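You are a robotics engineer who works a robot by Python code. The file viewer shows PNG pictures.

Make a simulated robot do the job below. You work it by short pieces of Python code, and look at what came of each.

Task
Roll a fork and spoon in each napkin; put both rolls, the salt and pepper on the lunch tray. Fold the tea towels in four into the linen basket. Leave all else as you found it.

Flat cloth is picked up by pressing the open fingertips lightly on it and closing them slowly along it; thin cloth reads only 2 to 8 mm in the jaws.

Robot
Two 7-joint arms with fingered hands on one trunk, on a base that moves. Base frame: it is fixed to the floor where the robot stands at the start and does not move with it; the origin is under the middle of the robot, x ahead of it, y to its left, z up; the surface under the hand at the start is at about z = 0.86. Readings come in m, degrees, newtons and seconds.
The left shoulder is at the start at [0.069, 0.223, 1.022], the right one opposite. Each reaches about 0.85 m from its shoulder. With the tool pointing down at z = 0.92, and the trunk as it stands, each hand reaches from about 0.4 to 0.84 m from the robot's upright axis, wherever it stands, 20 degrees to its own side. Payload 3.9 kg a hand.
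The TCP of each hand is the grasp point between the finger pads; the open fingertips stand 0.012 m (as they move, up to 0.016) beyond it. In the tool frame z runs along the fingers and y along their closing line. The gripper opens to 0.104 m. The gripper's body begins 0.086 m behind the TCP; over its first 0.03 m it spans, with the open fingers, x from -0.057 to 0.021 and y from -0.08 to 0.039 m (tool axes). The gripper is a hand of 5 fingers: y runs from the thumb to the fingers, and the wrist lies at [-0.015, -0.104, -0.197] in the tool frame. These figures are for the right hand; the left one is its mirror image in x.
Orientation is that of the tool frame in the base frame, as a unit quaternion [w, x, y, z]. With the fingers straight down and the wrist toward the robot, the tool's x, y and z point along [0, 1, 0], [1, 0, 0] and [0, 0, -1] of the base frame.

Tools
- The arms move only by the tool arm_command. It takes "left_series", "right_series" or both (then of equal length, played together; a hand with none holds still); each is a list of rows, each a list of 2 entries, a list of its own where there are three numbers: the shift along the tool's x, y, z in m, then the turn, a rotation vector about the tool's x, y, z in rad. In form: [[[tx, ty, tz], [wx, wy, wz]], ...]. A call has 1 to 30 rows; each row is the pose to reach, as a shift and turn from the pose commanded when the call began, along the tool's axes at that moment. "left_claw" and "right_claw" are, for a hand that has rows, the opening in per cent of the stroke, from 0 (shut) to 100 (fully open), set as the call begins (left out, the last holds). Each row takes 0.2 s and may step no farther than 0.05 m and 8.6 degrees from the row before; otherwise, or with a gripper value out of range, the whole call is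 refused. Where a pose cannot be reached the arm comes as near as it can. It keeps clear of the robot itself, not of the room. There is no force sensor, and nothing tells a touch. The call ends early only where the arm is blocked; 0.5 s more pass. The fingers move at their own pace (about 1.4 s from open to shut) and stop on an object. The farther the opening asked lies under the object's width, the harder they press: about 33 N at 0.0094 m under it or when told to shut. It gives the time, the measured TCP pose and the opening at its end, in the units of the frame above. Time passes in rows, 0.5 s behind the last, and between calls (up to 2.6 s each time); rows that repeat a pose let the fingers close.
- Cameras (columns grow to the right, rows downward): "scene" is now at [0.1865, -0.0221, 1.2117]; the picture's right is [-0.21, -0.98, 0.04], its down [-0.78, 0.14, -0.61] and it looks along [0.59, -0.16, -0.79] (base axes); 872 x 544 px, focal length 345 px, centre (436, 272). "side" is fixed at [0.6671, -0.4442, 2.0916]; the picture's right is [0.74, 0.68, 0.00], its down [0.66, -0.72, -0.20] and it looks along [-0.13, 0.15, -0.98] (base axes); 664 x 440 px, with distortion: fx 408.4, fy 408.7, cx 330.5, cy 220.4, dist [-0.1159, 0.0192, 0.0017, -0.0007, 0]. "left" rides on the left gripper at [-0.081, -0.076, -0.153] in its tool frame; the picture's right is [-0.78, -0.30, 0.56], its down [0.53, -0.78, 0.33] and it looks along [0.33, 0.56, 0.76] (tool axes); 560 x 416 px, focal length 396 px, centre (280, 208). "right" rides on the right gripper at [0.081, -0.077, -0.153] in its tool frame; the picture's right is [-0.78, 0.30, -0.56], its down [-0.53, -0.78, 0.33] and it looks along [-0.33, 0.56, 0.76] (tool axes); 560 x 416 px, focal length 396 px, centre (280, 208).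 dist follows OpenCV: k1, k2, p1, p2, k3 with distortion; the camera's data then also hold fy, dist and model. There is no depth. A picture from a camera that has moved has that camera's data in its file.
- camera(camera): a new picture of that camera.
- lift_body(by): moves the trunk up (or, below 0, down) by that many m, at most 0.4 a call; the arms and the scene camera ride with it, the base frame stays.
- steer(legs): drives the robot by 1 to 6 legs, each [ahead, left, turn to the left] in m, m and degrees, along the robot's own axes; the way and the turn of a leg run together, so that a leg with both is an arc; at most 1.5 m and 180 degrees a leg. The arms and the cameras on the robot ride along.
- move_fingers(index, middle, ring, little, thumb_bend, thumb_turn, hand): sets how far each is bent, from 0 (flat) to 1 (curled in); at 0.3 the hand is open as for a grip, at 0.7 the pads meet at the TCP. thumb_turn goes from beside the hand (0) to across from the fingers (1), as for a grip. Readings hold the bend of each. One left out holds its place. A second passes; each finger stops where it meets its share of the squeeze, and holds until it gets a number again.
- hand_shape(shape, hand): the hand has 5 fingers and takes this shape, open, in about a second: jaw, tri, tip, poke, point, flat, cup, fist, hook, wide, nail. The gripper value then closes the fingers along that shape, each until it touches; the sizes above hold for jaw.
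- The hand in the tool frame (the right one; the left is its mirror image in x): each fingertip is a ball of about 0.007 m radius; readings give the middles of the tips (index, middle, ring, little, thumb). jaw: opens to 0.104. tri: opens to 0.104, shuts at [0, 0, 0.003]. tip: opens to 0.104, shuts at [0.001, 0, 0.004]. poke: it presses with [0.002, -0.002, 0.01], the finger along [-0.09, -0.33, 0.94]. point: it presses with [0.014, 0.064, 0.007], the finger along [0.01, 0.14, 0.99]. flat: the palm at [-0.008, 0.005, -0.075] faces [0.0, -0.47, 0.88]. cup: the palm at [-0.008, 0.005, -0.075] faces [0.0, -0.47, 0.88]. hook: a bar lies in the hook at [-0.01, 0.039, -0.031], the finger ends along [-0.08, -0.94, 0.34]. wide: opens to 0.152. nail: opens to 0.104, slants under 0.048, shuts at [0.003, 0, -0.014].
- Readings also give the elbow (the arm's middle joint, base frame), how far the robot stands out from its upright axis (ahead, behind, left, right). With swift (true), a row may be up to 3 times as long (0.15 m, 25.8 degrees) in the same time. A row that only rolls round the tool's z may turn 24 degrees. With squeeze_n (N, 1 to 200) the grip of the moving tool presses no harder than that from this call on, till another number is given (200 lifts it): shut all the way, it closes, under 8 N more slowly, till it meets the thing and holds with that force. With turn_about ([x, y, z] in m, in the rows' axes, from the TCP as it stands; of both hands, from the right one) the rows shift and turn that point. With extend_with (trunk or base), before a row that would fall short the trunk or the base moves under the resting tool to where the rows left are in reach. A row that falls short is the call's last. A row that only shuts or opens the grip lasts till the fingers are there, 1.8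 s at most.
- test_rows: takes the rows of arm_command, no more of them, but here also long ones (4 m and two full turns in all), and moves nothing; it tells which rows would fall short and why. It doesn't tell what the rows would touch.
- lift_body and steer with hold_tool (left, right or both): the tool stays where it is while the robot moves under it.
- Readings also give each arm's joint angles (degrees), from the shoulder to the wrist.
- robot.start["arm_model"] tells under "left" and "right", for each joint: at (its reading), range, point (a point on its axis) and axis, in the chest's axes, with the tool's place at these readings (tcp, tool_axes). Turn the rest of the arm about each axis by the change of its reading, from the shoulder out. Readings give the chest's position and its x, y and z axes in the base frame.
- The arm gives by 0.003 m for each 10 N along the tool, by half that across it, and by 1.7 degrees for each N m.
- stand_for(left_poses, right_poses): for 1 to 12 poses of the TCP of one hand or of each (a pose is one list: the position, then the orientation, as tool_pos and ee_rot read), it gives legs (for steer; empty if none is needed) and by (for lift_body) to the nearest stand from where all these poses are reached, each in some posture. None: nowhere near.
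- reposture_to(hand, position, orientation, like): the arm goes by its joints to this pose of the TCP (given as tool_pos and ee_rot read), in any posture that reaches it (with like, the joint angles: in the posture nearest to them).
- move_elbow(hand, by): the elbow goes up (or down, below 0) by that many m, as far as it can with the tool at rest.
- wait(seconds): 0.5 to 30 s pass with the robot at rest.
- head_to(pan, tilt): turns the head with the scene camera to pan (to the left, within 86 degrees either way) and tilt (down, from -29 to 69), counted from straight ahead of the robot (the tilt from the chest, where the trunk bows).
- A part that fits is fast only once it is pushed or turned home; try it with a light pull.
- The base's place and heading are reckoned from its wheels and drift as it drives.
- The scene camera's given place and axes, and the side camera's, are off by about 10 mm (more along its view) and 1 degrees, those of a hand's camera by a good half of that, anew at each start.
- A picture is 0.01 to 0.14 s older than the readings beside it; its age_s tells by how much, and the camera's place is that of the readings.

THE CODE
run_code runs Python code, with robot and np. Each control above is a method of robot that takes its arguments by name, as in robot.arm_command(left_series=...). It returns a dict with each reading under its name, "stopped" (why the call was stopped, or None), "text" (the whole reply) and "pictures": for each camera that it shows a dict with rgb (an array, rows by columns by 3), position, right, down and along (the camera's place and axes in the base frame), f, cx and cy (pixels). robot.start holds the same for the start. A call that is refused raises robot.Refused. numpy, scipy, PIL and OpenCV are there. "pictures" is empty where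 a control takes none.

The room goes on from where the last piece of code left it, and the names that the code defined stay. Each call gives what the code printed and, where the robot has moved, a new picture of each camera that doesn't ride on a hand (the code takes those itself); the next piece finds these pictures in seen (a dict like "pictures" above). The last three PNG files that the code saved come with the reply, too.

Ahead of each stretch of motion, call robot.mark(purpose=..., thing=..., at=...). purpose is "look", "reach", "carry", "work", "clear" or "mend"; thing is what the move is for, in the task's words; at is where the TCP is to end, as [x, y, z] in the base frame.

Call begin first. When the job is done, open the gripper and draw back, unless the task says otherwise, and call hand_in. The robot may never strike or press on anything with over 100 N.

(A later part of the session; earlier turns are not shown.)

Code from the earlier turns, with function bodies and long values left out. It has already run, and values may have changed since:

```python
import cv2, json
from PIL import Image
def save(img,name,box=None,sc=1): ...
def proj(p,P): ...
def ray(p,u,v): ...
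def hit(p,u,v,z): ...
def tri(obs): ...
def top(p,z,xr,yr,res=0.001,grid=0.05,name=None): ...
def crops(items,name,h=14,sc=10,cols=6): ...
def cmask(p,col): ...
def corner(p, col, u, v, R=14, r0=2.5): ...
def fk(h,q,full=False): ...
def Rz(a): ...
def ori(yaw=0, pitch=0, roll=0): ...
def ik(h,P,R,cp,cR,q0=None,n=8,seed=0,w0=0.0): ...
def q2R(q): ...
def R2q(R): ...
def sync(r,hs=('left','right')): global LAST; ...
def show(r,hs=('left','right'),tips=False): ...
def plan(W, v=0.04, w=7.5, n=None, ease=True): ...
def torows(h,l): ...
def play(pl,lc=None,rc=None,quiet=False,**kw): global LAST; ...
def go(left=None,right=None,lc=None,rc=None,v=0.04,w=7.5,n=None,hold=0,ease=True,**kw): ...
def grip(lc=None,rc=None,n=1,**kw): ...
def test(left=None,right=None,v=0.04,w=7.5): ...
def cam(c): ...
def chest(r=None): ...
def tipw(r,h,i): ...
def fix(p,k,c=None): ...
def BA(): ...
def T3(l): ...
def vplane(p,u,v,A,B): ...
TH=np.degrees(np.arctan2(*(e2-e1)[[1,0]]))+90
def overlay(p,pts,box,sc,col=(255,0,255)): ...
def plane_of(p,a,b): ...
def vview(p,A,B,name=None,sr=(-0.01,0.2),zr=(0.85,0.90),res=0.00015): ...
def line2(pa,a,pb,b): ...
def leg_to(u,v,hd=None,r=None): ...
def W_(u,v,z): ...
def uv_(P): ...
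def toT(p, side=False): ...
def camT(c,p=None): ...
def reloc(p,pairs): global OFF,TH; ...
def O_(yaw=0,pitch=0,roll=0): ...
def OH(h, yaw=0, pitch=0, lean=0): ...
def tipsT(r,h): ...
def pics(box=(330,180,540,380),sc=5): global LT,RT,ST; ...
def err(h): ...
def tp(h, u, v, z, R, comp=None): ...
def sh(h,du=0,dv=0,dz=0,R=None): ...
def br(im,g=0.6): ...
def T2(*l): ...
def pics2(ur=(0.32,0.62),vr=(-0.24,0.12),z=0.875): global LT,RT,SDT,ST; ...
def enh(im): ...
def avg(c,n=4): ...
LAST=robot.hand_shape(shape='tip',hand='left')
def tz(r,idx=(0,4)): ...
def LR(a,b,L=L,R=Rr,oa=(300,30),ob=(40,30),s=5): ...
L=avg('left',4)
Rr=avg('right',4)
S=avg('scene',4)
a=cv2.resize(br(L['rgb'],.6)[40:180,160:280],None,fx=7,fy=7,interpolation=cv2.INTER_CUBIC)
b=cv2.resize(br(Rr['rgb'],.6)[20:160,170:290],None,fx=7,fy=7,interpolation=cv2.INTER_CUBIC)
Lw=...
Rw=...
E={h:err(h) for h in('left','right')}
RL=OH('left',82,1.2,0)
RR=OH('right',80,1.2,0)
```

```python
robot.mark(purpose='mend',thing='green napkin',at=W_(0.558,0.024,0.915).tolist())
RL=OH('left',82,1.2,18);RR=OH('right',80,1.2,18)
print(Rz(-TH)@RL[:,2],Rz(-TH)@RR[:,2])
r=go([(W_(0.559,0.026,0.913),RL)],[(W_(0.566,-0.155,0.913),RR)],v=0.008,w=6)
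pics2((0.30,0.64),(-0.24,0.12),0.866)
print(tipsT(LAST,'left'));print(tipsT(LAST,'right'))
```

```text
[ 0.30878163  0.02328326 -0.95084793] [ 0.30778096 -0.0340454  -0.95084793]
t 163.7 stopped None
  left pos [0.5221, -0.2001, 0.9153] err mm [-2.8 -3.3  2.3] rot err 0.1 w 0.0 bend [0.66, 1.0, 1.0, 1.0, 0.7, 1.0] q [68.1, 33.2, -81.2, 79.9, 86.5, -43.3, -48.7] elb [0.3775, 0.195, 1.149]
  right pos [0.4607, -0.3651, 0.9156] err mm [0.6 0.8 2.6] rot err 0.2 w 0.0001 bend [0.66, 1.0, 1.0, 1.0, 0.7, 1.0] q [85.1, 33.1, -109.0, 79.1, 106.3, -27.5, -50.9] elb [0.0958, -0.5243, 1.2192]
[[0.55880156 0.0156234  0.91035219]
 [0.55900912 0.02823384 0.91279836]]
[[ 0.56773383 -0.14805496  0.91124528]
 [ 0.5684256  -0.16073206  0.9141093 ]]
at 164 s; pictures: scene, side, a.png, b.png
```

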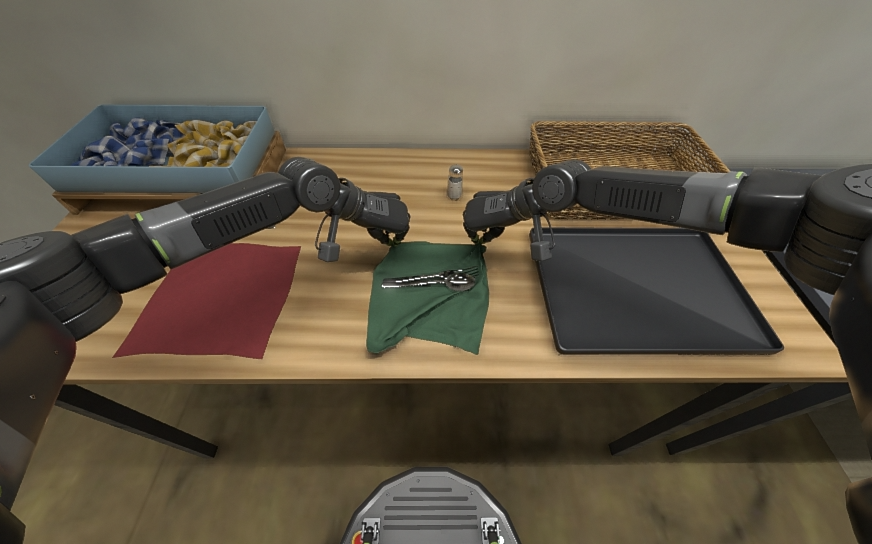

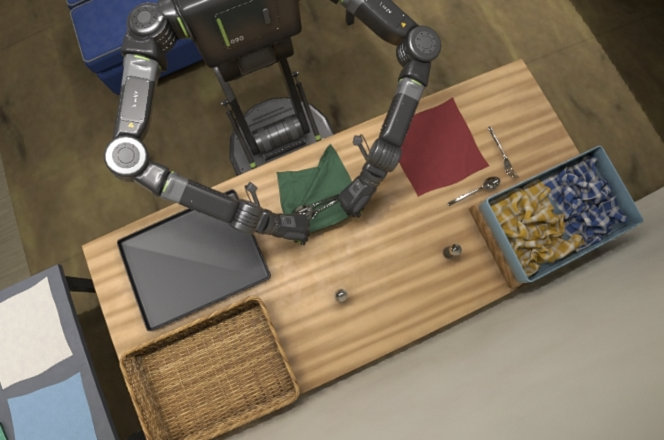

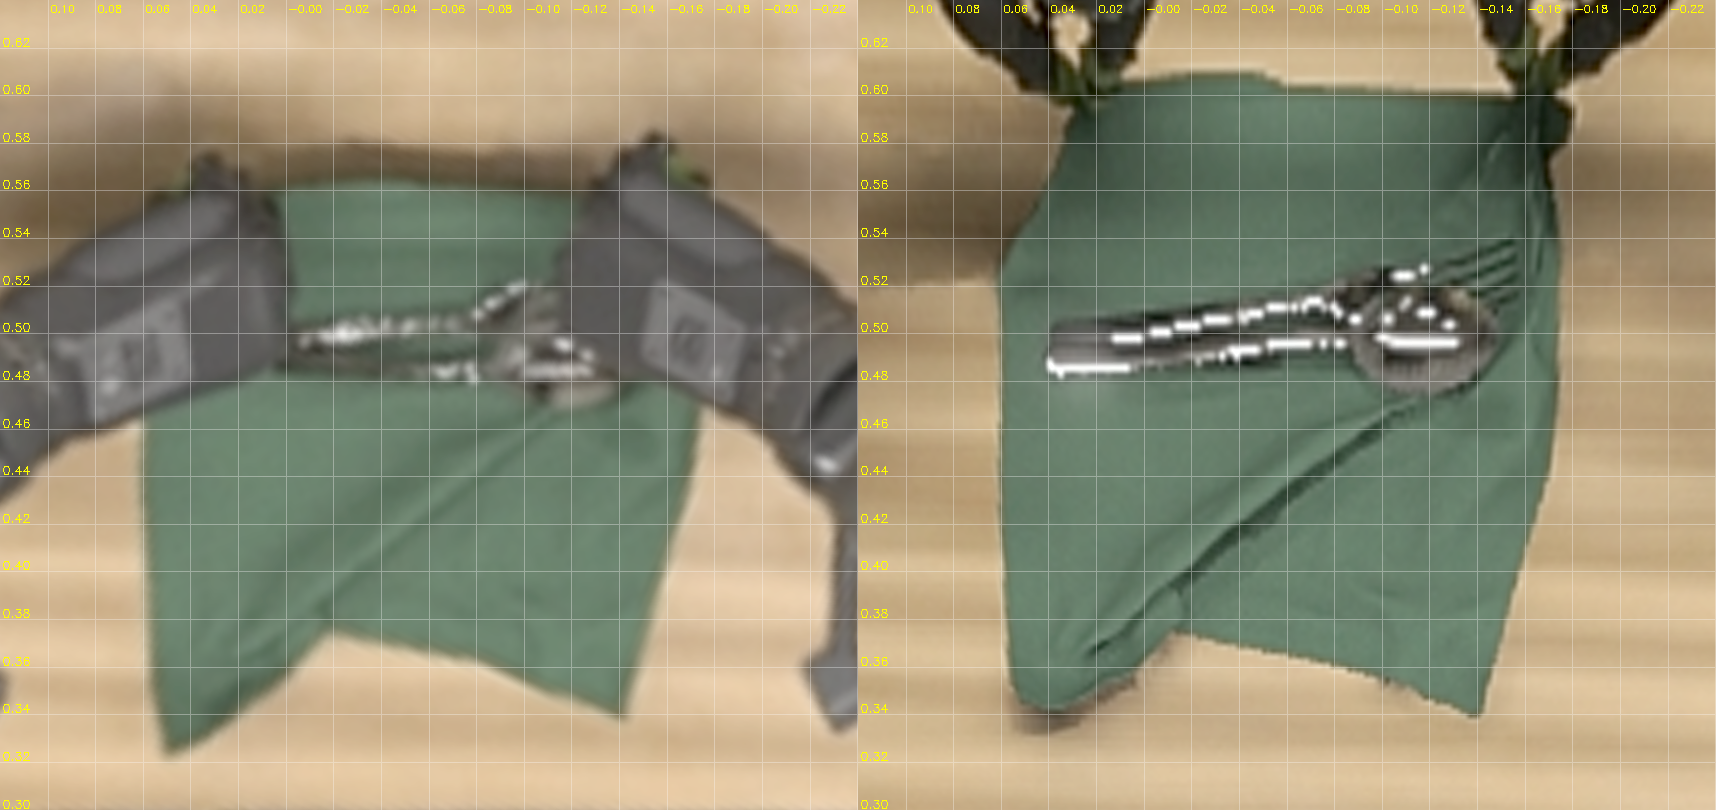

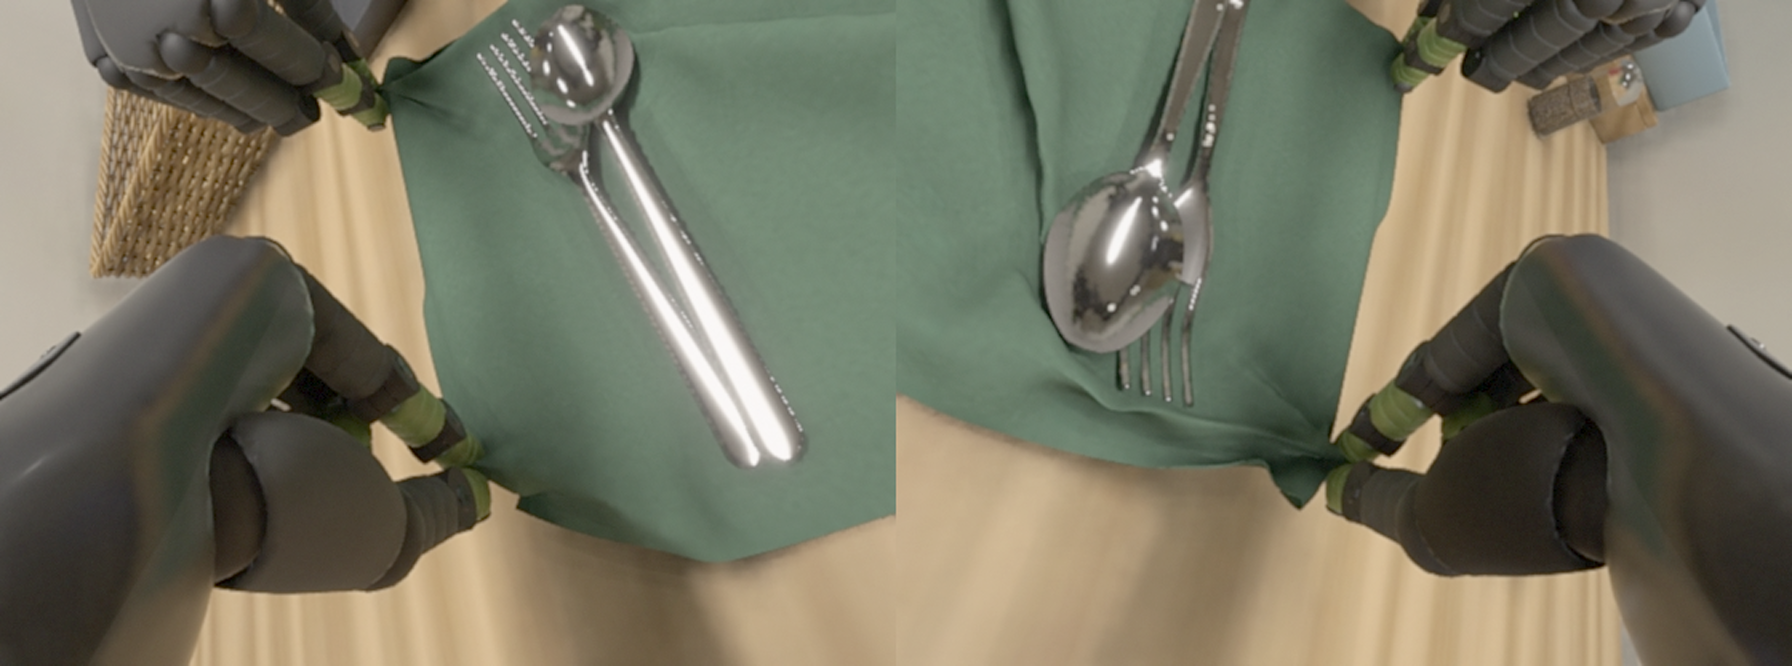

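```python
robot.mark(purpose='work',thing='green napkin',at=W_(0.448,0.020,0.882).tolist())
def OL(l,y=82): return OH('left',y,1.2,l)
def OR(l,y=82): return OH('right',y,1.2,l)
Lw=[(W_(0.535,0.025,0.929),OL(24)),(W_(0.503,0.024,0.936),OL(30)),(W_(0.470,0.023,0.925),OL(36)),(W_(0.450,0.022,0.900),OL(40)),(W_(0.444,0.022,0.882),OL(42))]
Rw=[(W_(0.545,-0.157,0.927),OR(24)),(W_(0.516,-0.158,0.932),OR(30)),(W_(0.488,-0.159,0.922),OR(36)),(W_(0.468,-0.160,0.903),OR(40)),(W_(0.459,-0.160,0.888),OR(42))]
test(Lw,Rw)
cp,cR=chest()
for h,l in(('left',Lw),('right',Rw)):
    o=ik(h,*l[-1],cp,cR,q0=LAST[h+'_joint angles'],n=1,w0=0.002);print(h,o[0],o[1],o[2].round(),uv_(o[3]))
    P,R=l[-1];print(' cam',uv_(P+R@np.array([0.081*(1 if h=='right' else -1),-0.077,-0.153])),'wrist',uv_(P+R@np.array([-0.015*(1 if h=='right' else -1),-0.104,-0.197])))
```

```text
every row is in reach
left fingertips at the last pose, as now bent (base frame): [[0.417, -0.161, 0.879], [0.386, -0.143, 0.934], [0.394, -0.142, 0.95], [0.4, -0.142, 0.962], [0.421, -0.149, 0.883]]
right fingertips at the last pose, as now bent (base frame): [[0.364, -0.326, 0.884], [0.329, -0.316, 0.938], [0.335, -0.321, 0.954], [0.339, -0.325, 0.965], [0.359, -0.336, 0.888]]
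left 0.0026088674534664943 29.440297893723965 [ 32.  42. -62. 115.  22. -42. -25.] [0.14977935 0.36950483 1.03825172]
 cam [0.27212302 0.07684229 0.93987596] wrist [0.30957603 0.11141533 1.03622417]
right 0.00392226441063677 30.679144886168388 [ 43.  48. -74. 113.  23. -36. -15.] [ 0.17481372 -0.50994656  1.08473561]
 cam [ 0.28712302 -0.21484229  0.94587596] wrist [ 0.32457603 -0.24941533  1.04222417]
at 165 s; pictures: scene, side
```

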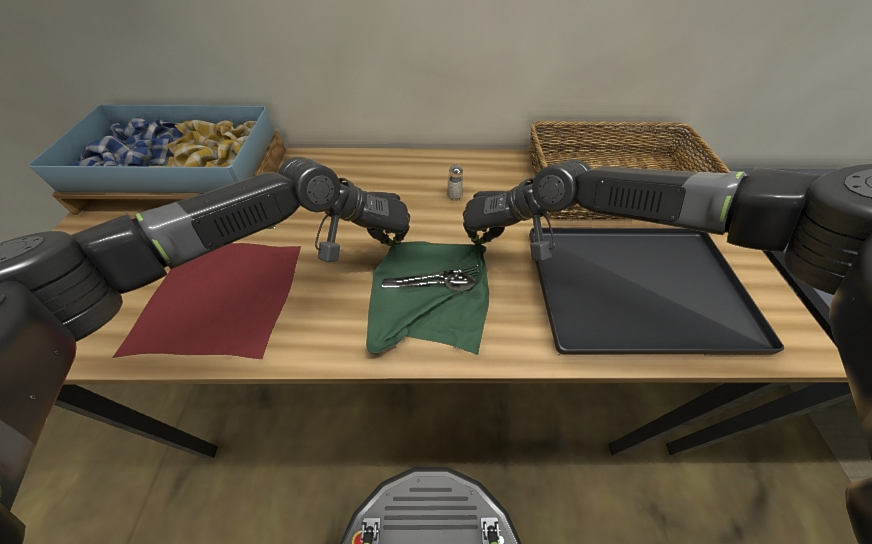

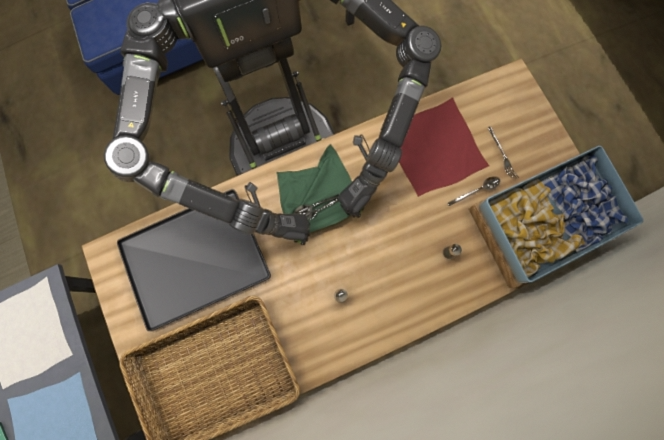

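```python
r=go(Lw,Rw,v=0.015,w=6)
pics2((0.30,0.64),(-0.24,0.12),0.872)
print(tipsT(LAST,'left'));print(tipsT(LAST,'right'))
```

```text
t 170.0 stopped None
  left pos [0.4157, -0.1566, 0.8861] err mm [-1.9 -1.4  4.1] rot err 0.3 w 0.0 bend [0.66, 1.0, 1.0, 1.0, 0.7, 1.0] q [46.5, 45.4, -79.5, 115.3, 16.6, -38.6, -7.6] elb [0.3204, 0.2781, 1.0894]
  right pos [0.3583, -0.3275, 0.8894] err mm [-1.4  0.9  1.4] rot err 0.4 w 0.0001 bend [0.65, 1.0, 1.0, 1.0, 0.7, 1.0] q [62.0, 48.9, -96.4, 114.1, 12.0, -32.3, 7.3] elb [-0.0061, -0.5571, 1.1395]
[[0.4460332  0.01454314 0.88198172]
 [0.44486804 0.02645456 0.88467807]]
[[ 0.4607277  -0.15303678  0.88504778]
 [ 0.45876172 -0.1651426   0.88730254]]
at 171 s; pictures: scene, side, a.png, b.png
```

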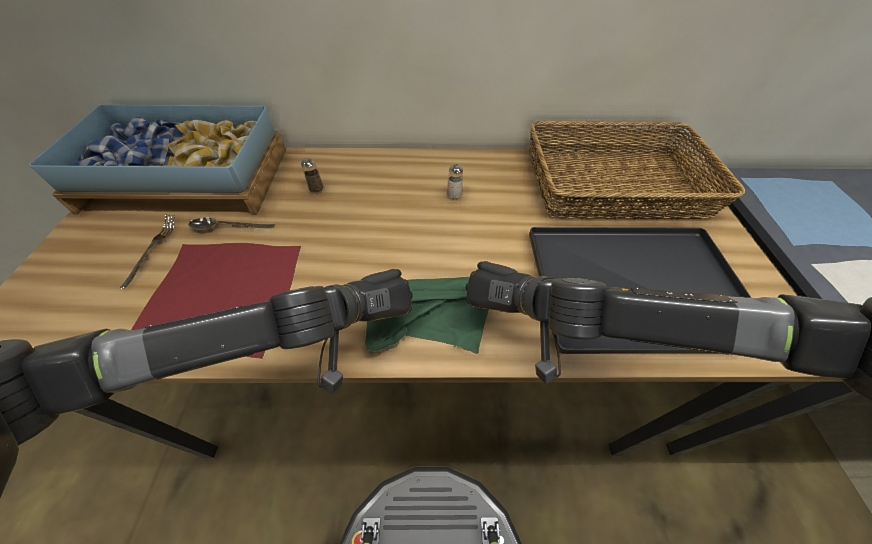

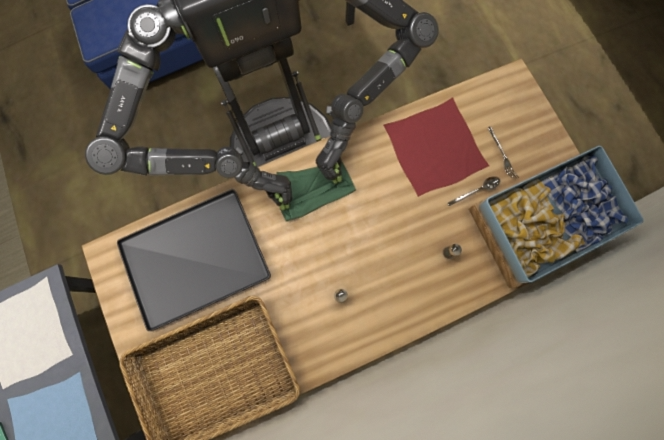

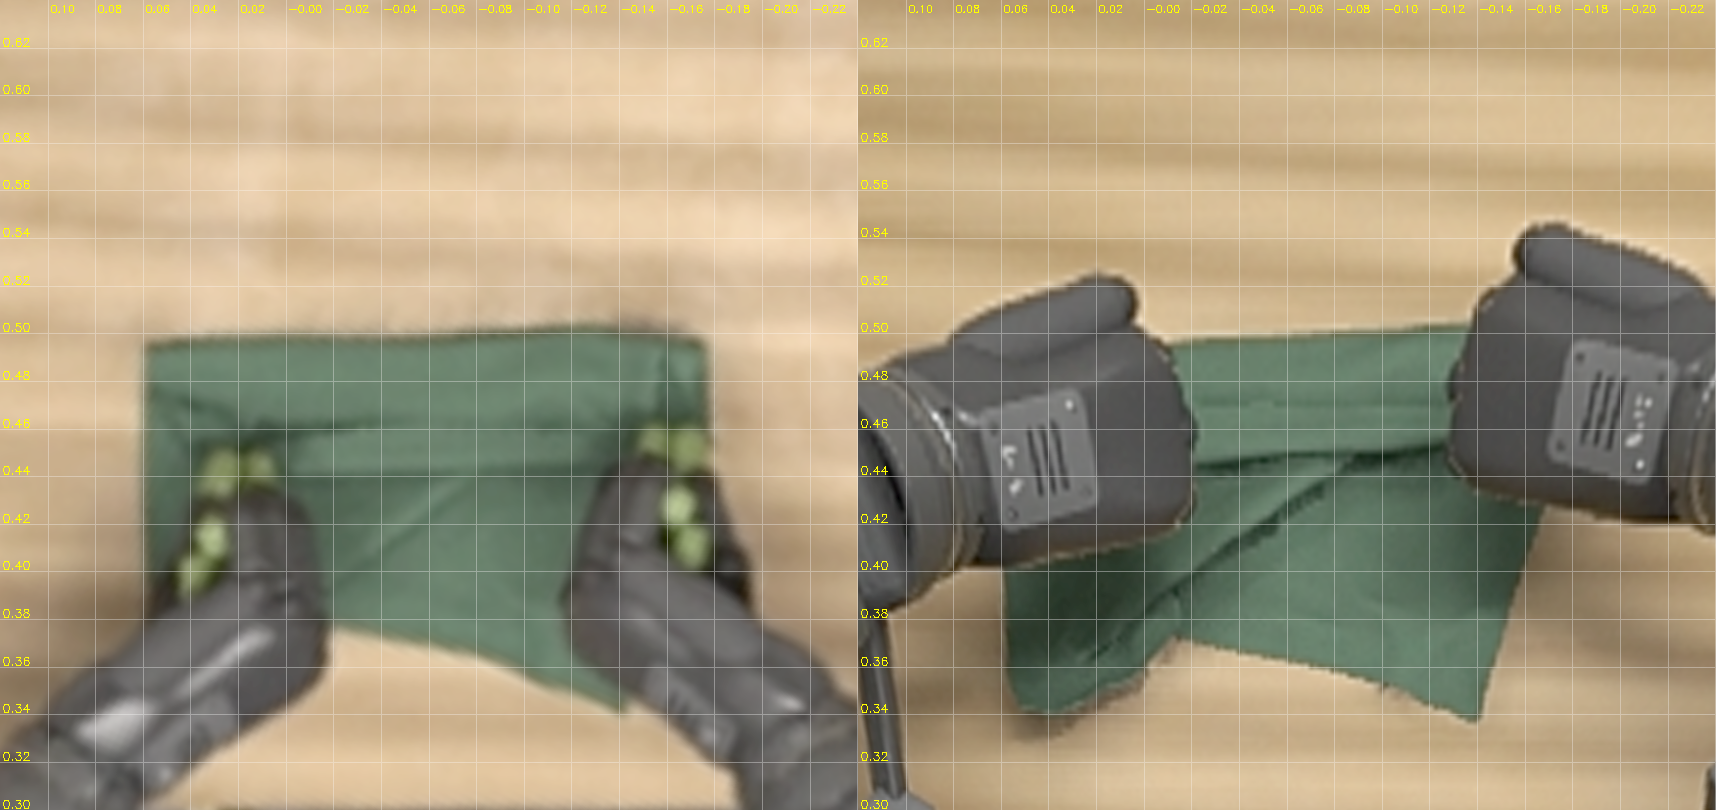

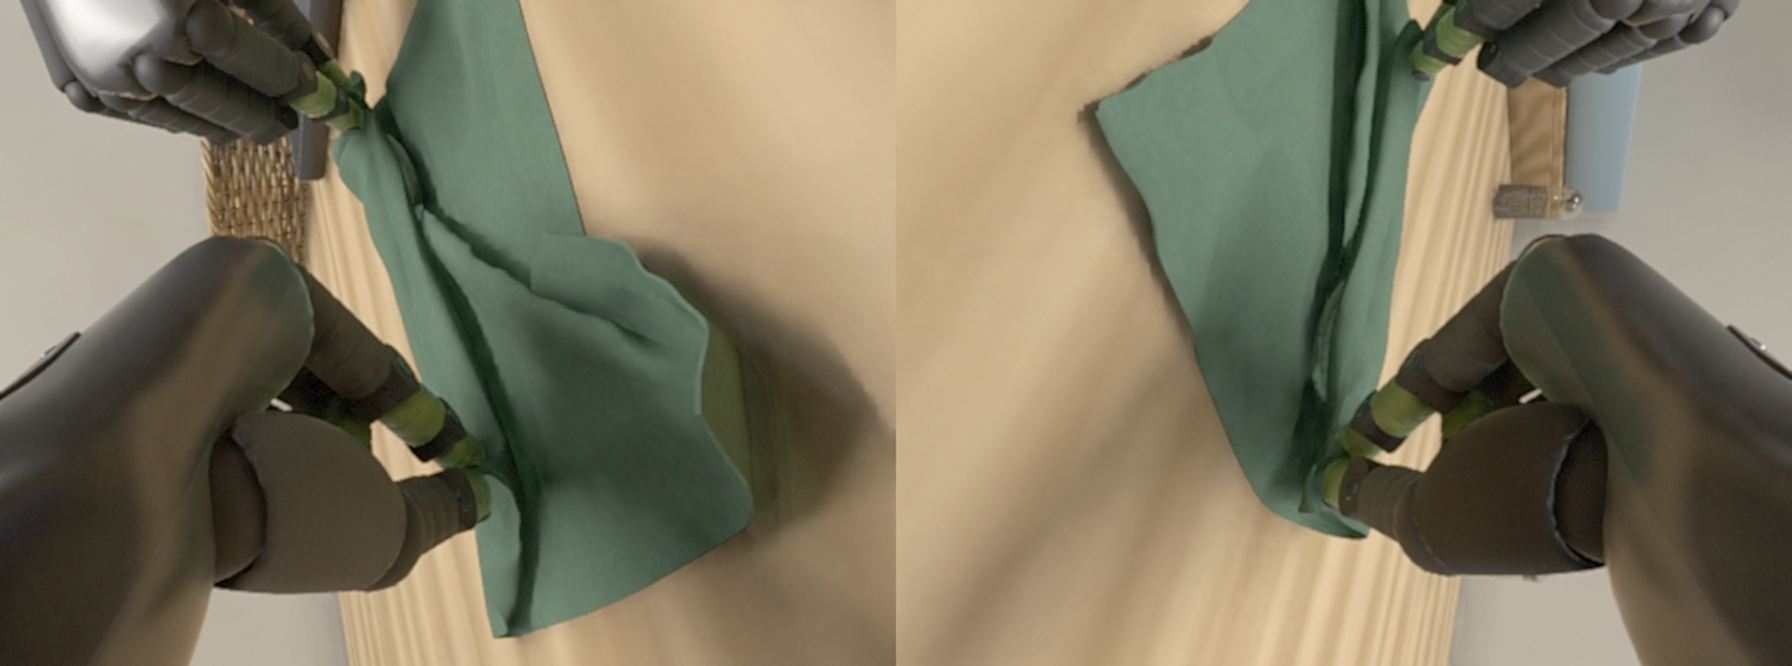

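```python
robot.mark(purpose='clear',thing='green napkin',at=W_(0.42,0.035,0.92).tolist())
r=play({'left':[sh('left',-0.002,-0.001,-0.005)],'right':[sh('right',-0.005,0.001,-0.003)]},quiet=True)
r=grip(34,34,n=1,quiet=True)
r=go([sh('left',-0.012,0.004,0.018,OL(36)),sh('left',-0.03,0.03,0.05,OL(20))],[sh('right',-0.012,-0.003,0.016,OR(36)),sh('right',-0.04,-0.015,0.045,OR(20))],v=0.02,w=7)
pics2((0.30,0.64),(-0.24,0.12),0.872)
```

```text
t 174.3 stopped None
  left pos [0.3994, -0.1152, 0.9294] err mm [-0.2  0.7  2.4] rot err 0.1 w 0.0348 bend [0.56, 0.93, 0.95, 0.97, 0.56, 1.0] q [64.5, 53.1, -85.3, 117.7, 61.8, -41.2, -20.0] elb [0.3486, 0.3039, 1.1607]
  right pos [0.3111, -0.3251, 0.9317] err mm [-1.7 -1.6  1.7] rot err 0.3 w 0.035 bend [0.56, 0.93, 0.95, 0.96, 0.56, 1.0] q [87.5, 52.3, -112.9, 117.8, 61.2, -27.7, -9.3] elb [-0.0035, -0.5769, 1.2323]
at 174 s; pictures: scene, side, a.png, b.png
```

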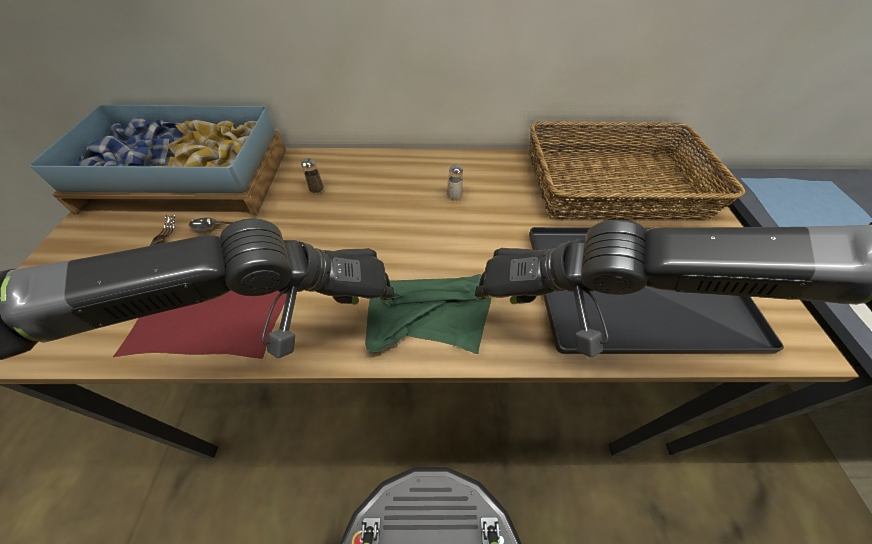

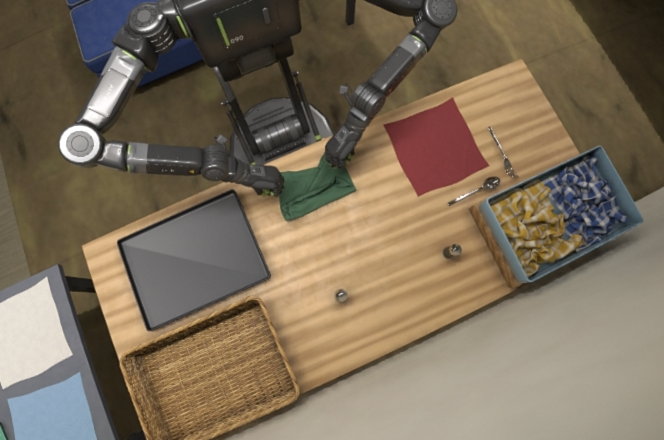

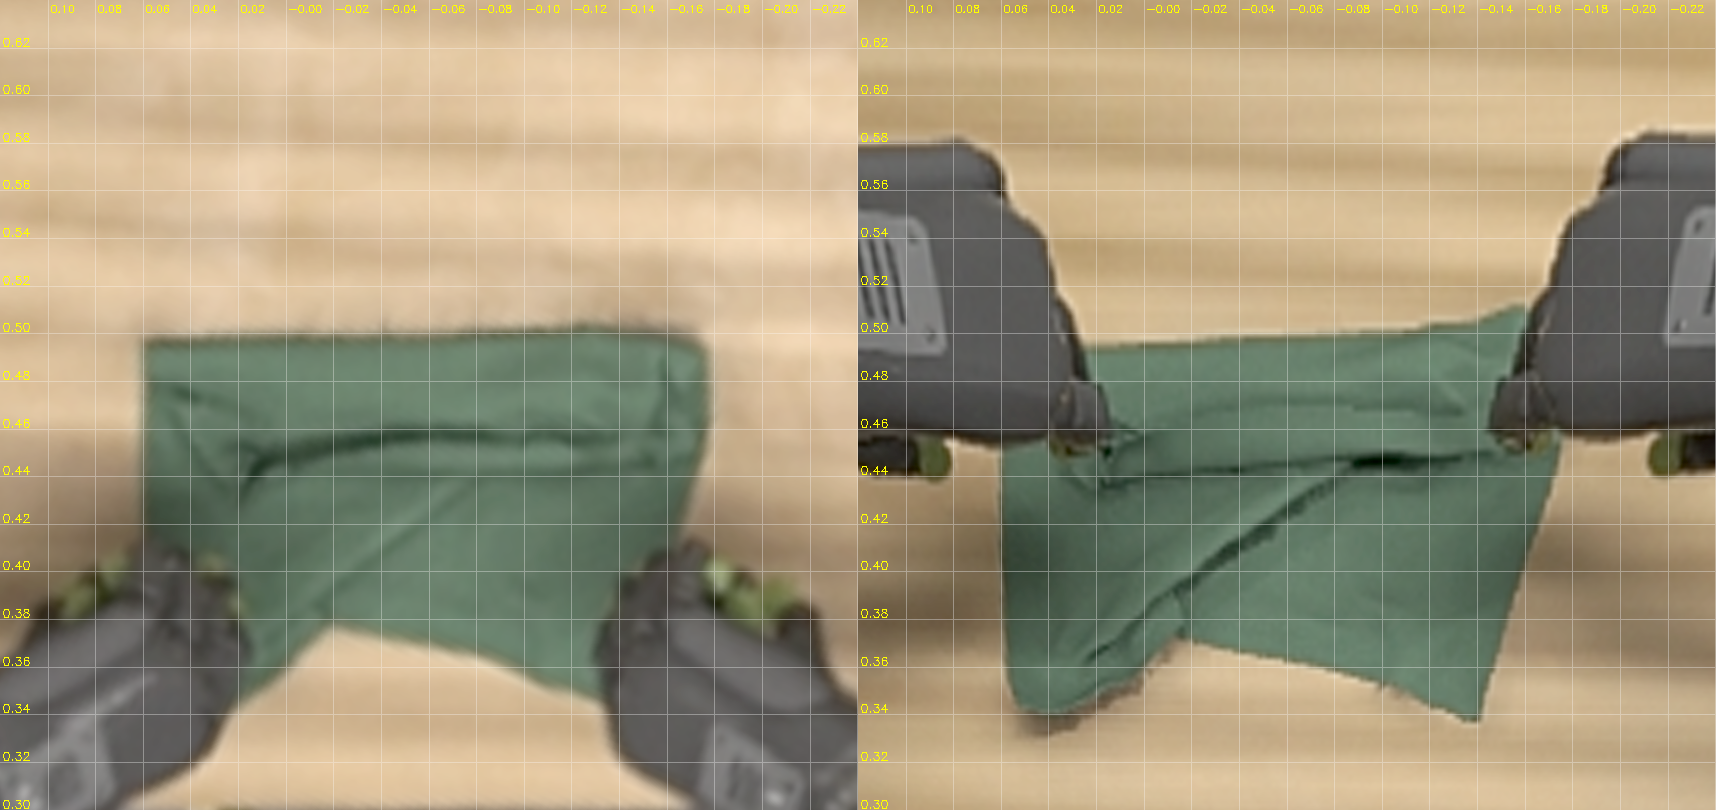

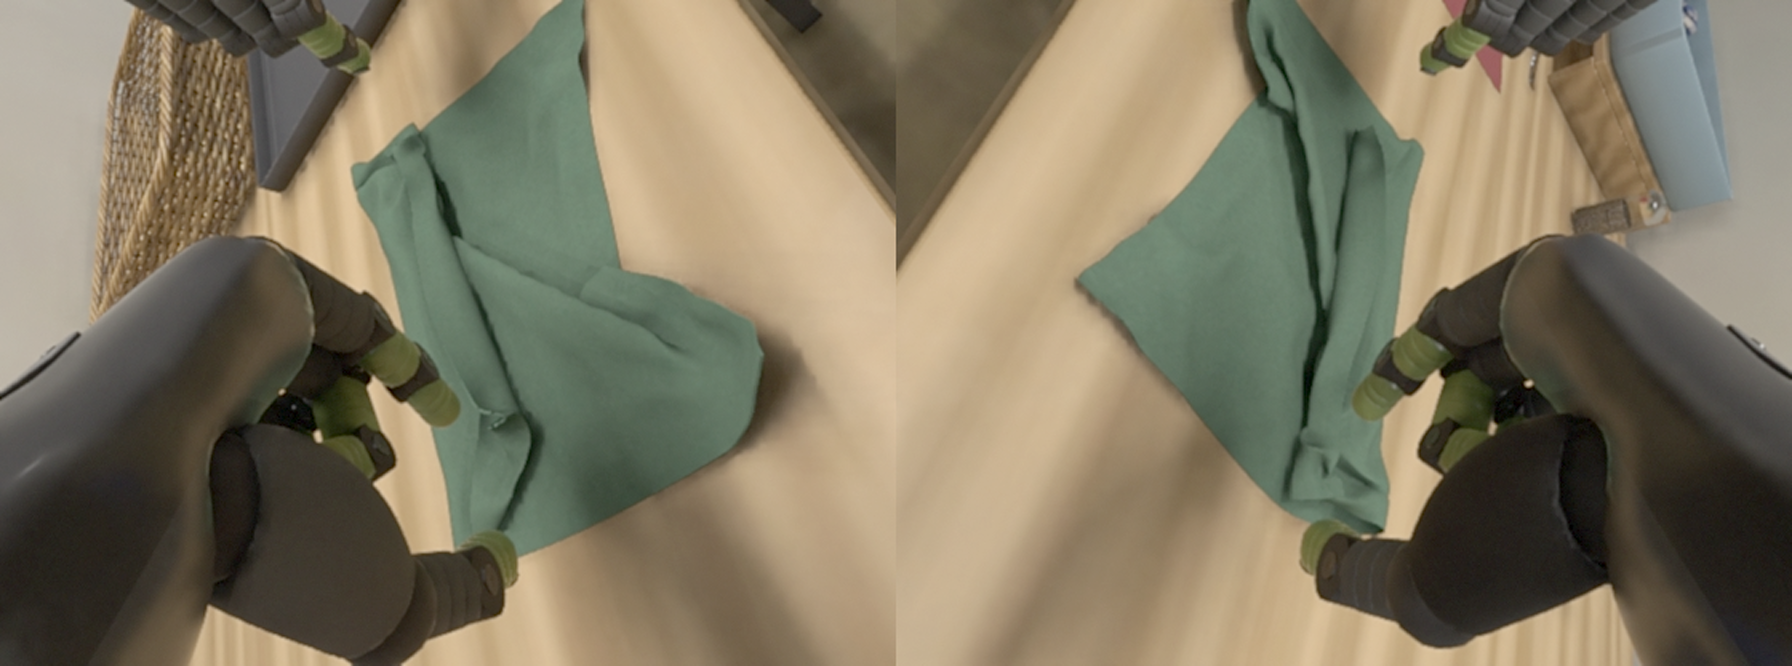

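```python
L=avg('left',4);Rr=avg('right',4);S=avg('scene',4)
save(br(L['rgb'],.6),'a.png',box=(300,120,520,340),sc=5)
save(br(Rr['rgb'],.6),'b.png',box=(80,0,300,220),sc=5)
save(br(S['rgb'],.6),'c.png',box=(355,265,500,365),sc=10)
print('right corner');T2((Rr,(1077-896)/1.6,279/1.6),(S,478.5,353))
for z in(0.862,0.87,0.88): print(z,hit(Rr,(1077-896)/1.6,279/1.6,z),hit(L,762/1.6,352/1.6,z+0.01))
```

```text
right corner
[ 0.3375 -0.1427  0.8683] [[3.4, 1.2], [0.1, 1.0]]
0.862 [ 0.33825163 -0.13987586  0.862     ] [0.34229094 0.04191805 0.872     ]
0.87 [ 0.33506274 -0.14406254  0.87      ] [0.339367   0.04487393 0.88      ]
0.88 [ 0.33107663 -0.1492959   0.88      ] [0.33571206 0.04856877 0.89      ]
at 174 s; pictures: a.png, b.png, c.png
```

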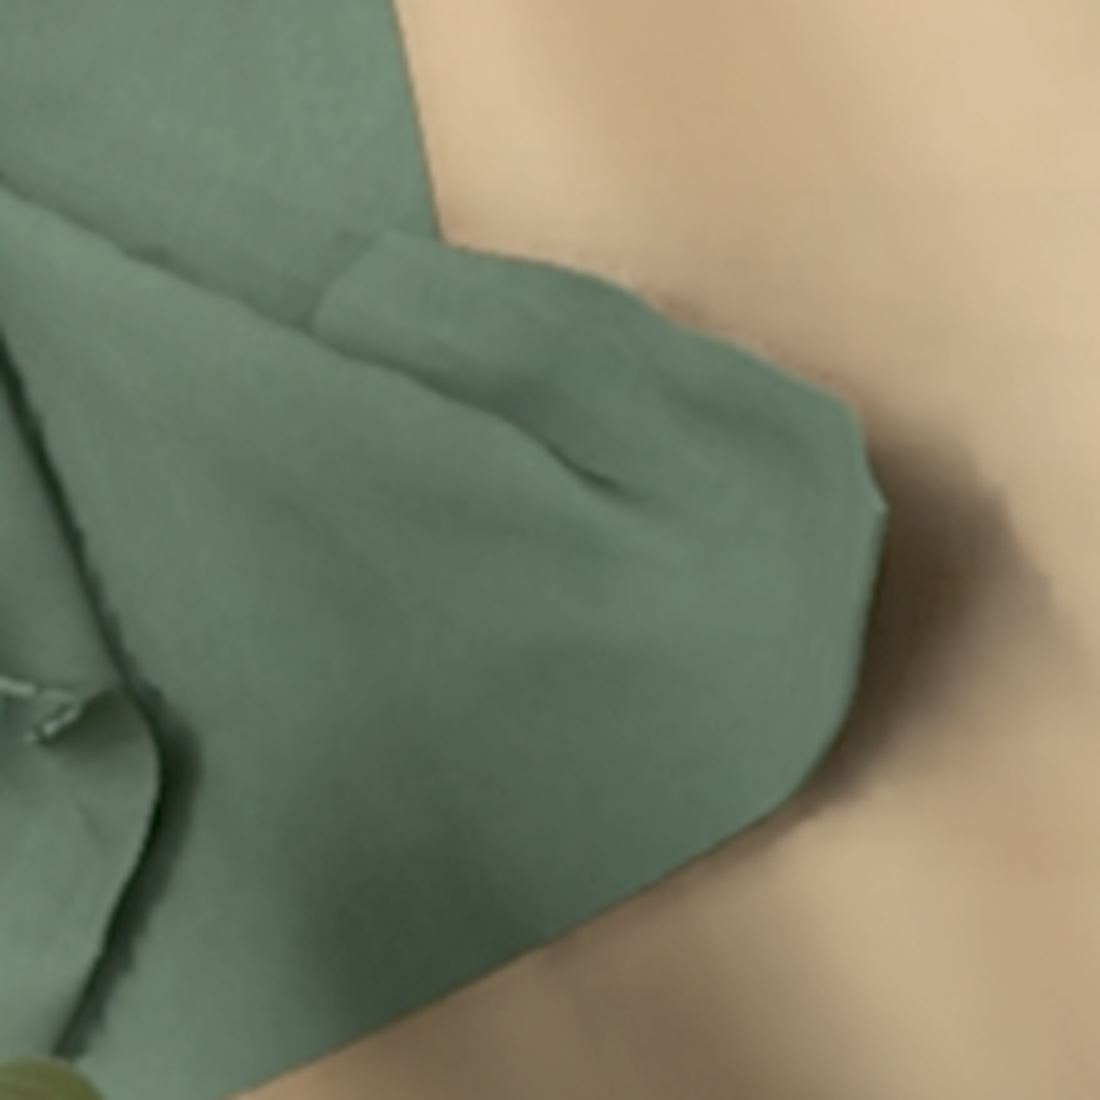

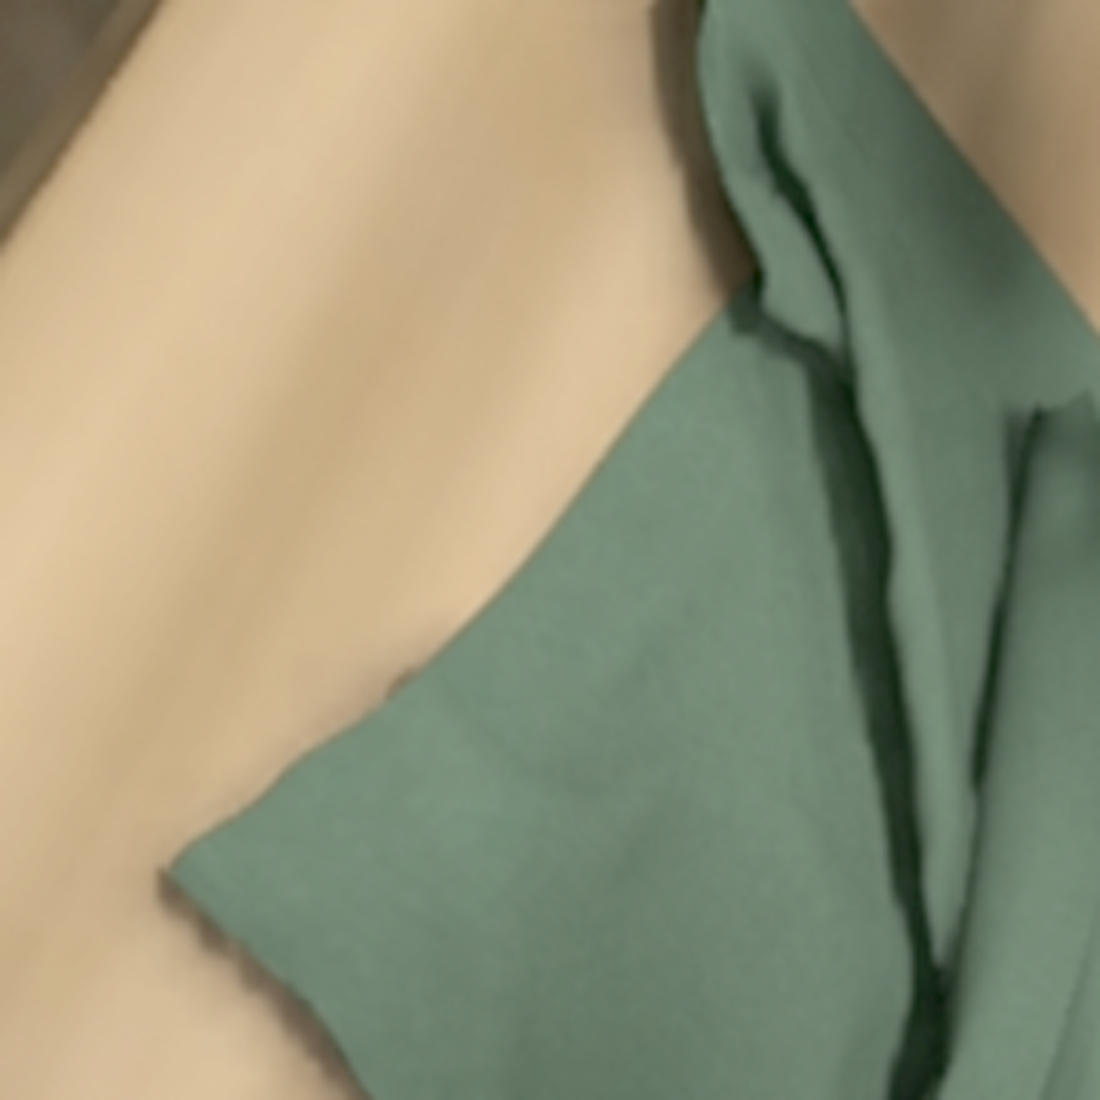

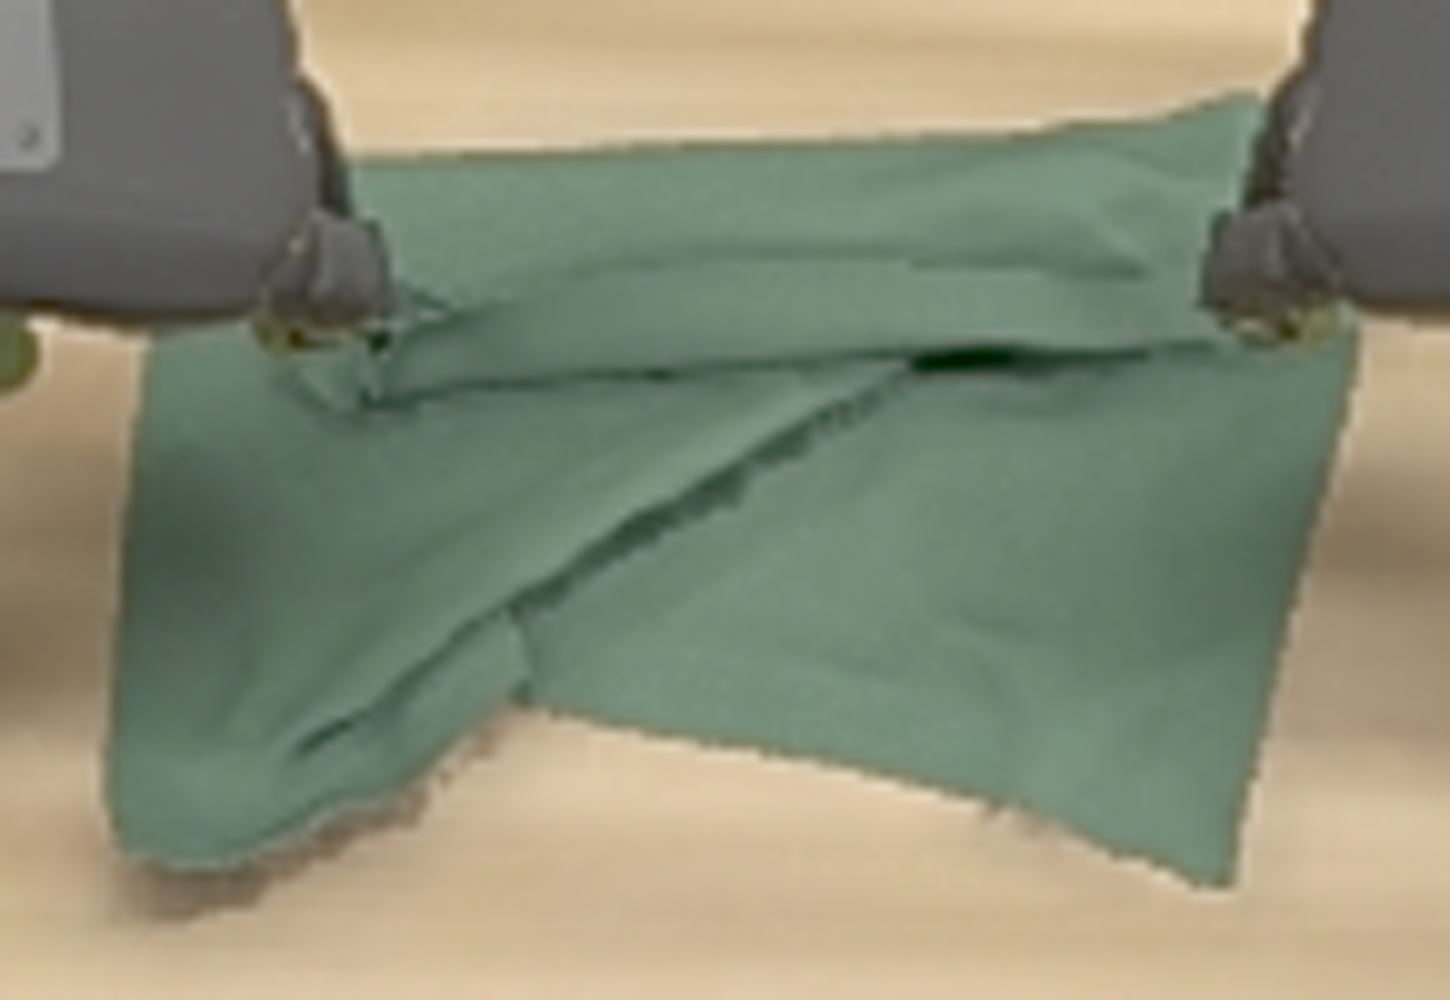

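```python
X=T2((L,477,222.4),(S,374.5,351.5))
c=np.array([0.3380,-0.1405]);e=np.array([0.276,0.961]);n_=np.array([0.961,-0.276])
midR=c+e*(0.008+0.029)+n_*0.009;print(midR)
RL=OH('left',15,3,0);RR=OH('right',74,1.2,0)
robot.mark(purpose='reach',thing='green napkin',at=W_(0.343,0.047,0.88).tolist())
Lw=[(W_(0.365,0.052,0.932),OH('left',42,2,7)),(W_(0.343,0.047,0.915),RL)]
Rw=[(W_(0.378,-0.13,0.915),OH('right',77,1.2,7)),(W_(*midR,0.892),RR)]
test(Lw,Rw)
r=go(Lw,Rw,lc=35,rc=42,v=0.025)
pics2((0.28,0.62),(-0.24,0.12),0.864)
print(tipsT(LAST,'left'));print(tipsT(LAST,'right'))
```

```text
[0.3448 0.0403 0.8639] [[1.4, -0.3], [0.1, -0.4]]
[ 0.356861 -0.107427]
every row is in reach
left fingertips at the last pose, as now bent (base frame): [[0.354, -0.107, 0.915], [0.334, -0.081, 0.964], [0.341, -0.066, 0.973], [0.348, -0.056, 0.979], [0.313, -0.076, 0.913]]
right fingertips at the last pose, as now bent (base frame): [[0.301, -0.221, 0.889], [0.289, -0.25, 0.94], [0.3, -0.263, 0.947], [0.307, -0.271, 0.954], [0.269, -0.261, 0.889]]
t 176.9 stopped None
  left pos [0.3339, -0.093, 0.9181] err mm [-0.7 -0.6  3.1] rot err 0.4 w 0.0361 bend [0.55, 0.93, 0.95, 0.97, 0.56, 1.0] q [42.3, 45.7, -72.6, 135.3, 17.7, -82.0, 66.1] elb [0.3133, 0.2866, 1.0752]
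  right pos [0.2848, -0.2404, 0.8944] err mm [-1.7 -0.6  2.4] rot err 0.3 w 0.0416 bend [0.53, 0.93, 0.95, 0.96, 0.55, 1.0] q [80.0, 42.4, -109.6, 114.9, 66.9, -31.5, 6.2] elb [0.0461, -0.5531, 1.1972]
[[0.36756205 0.03940362 0.9148487 ]
 [0.31772045 0.05344859 0.91313883]]
[[ 0.36397908 -0.08110281  0.89112693]
 [ 0.34736282 -0.13626702  0.89067005]]
at 177 s; pictures: scene, side, a.png, b.png
```

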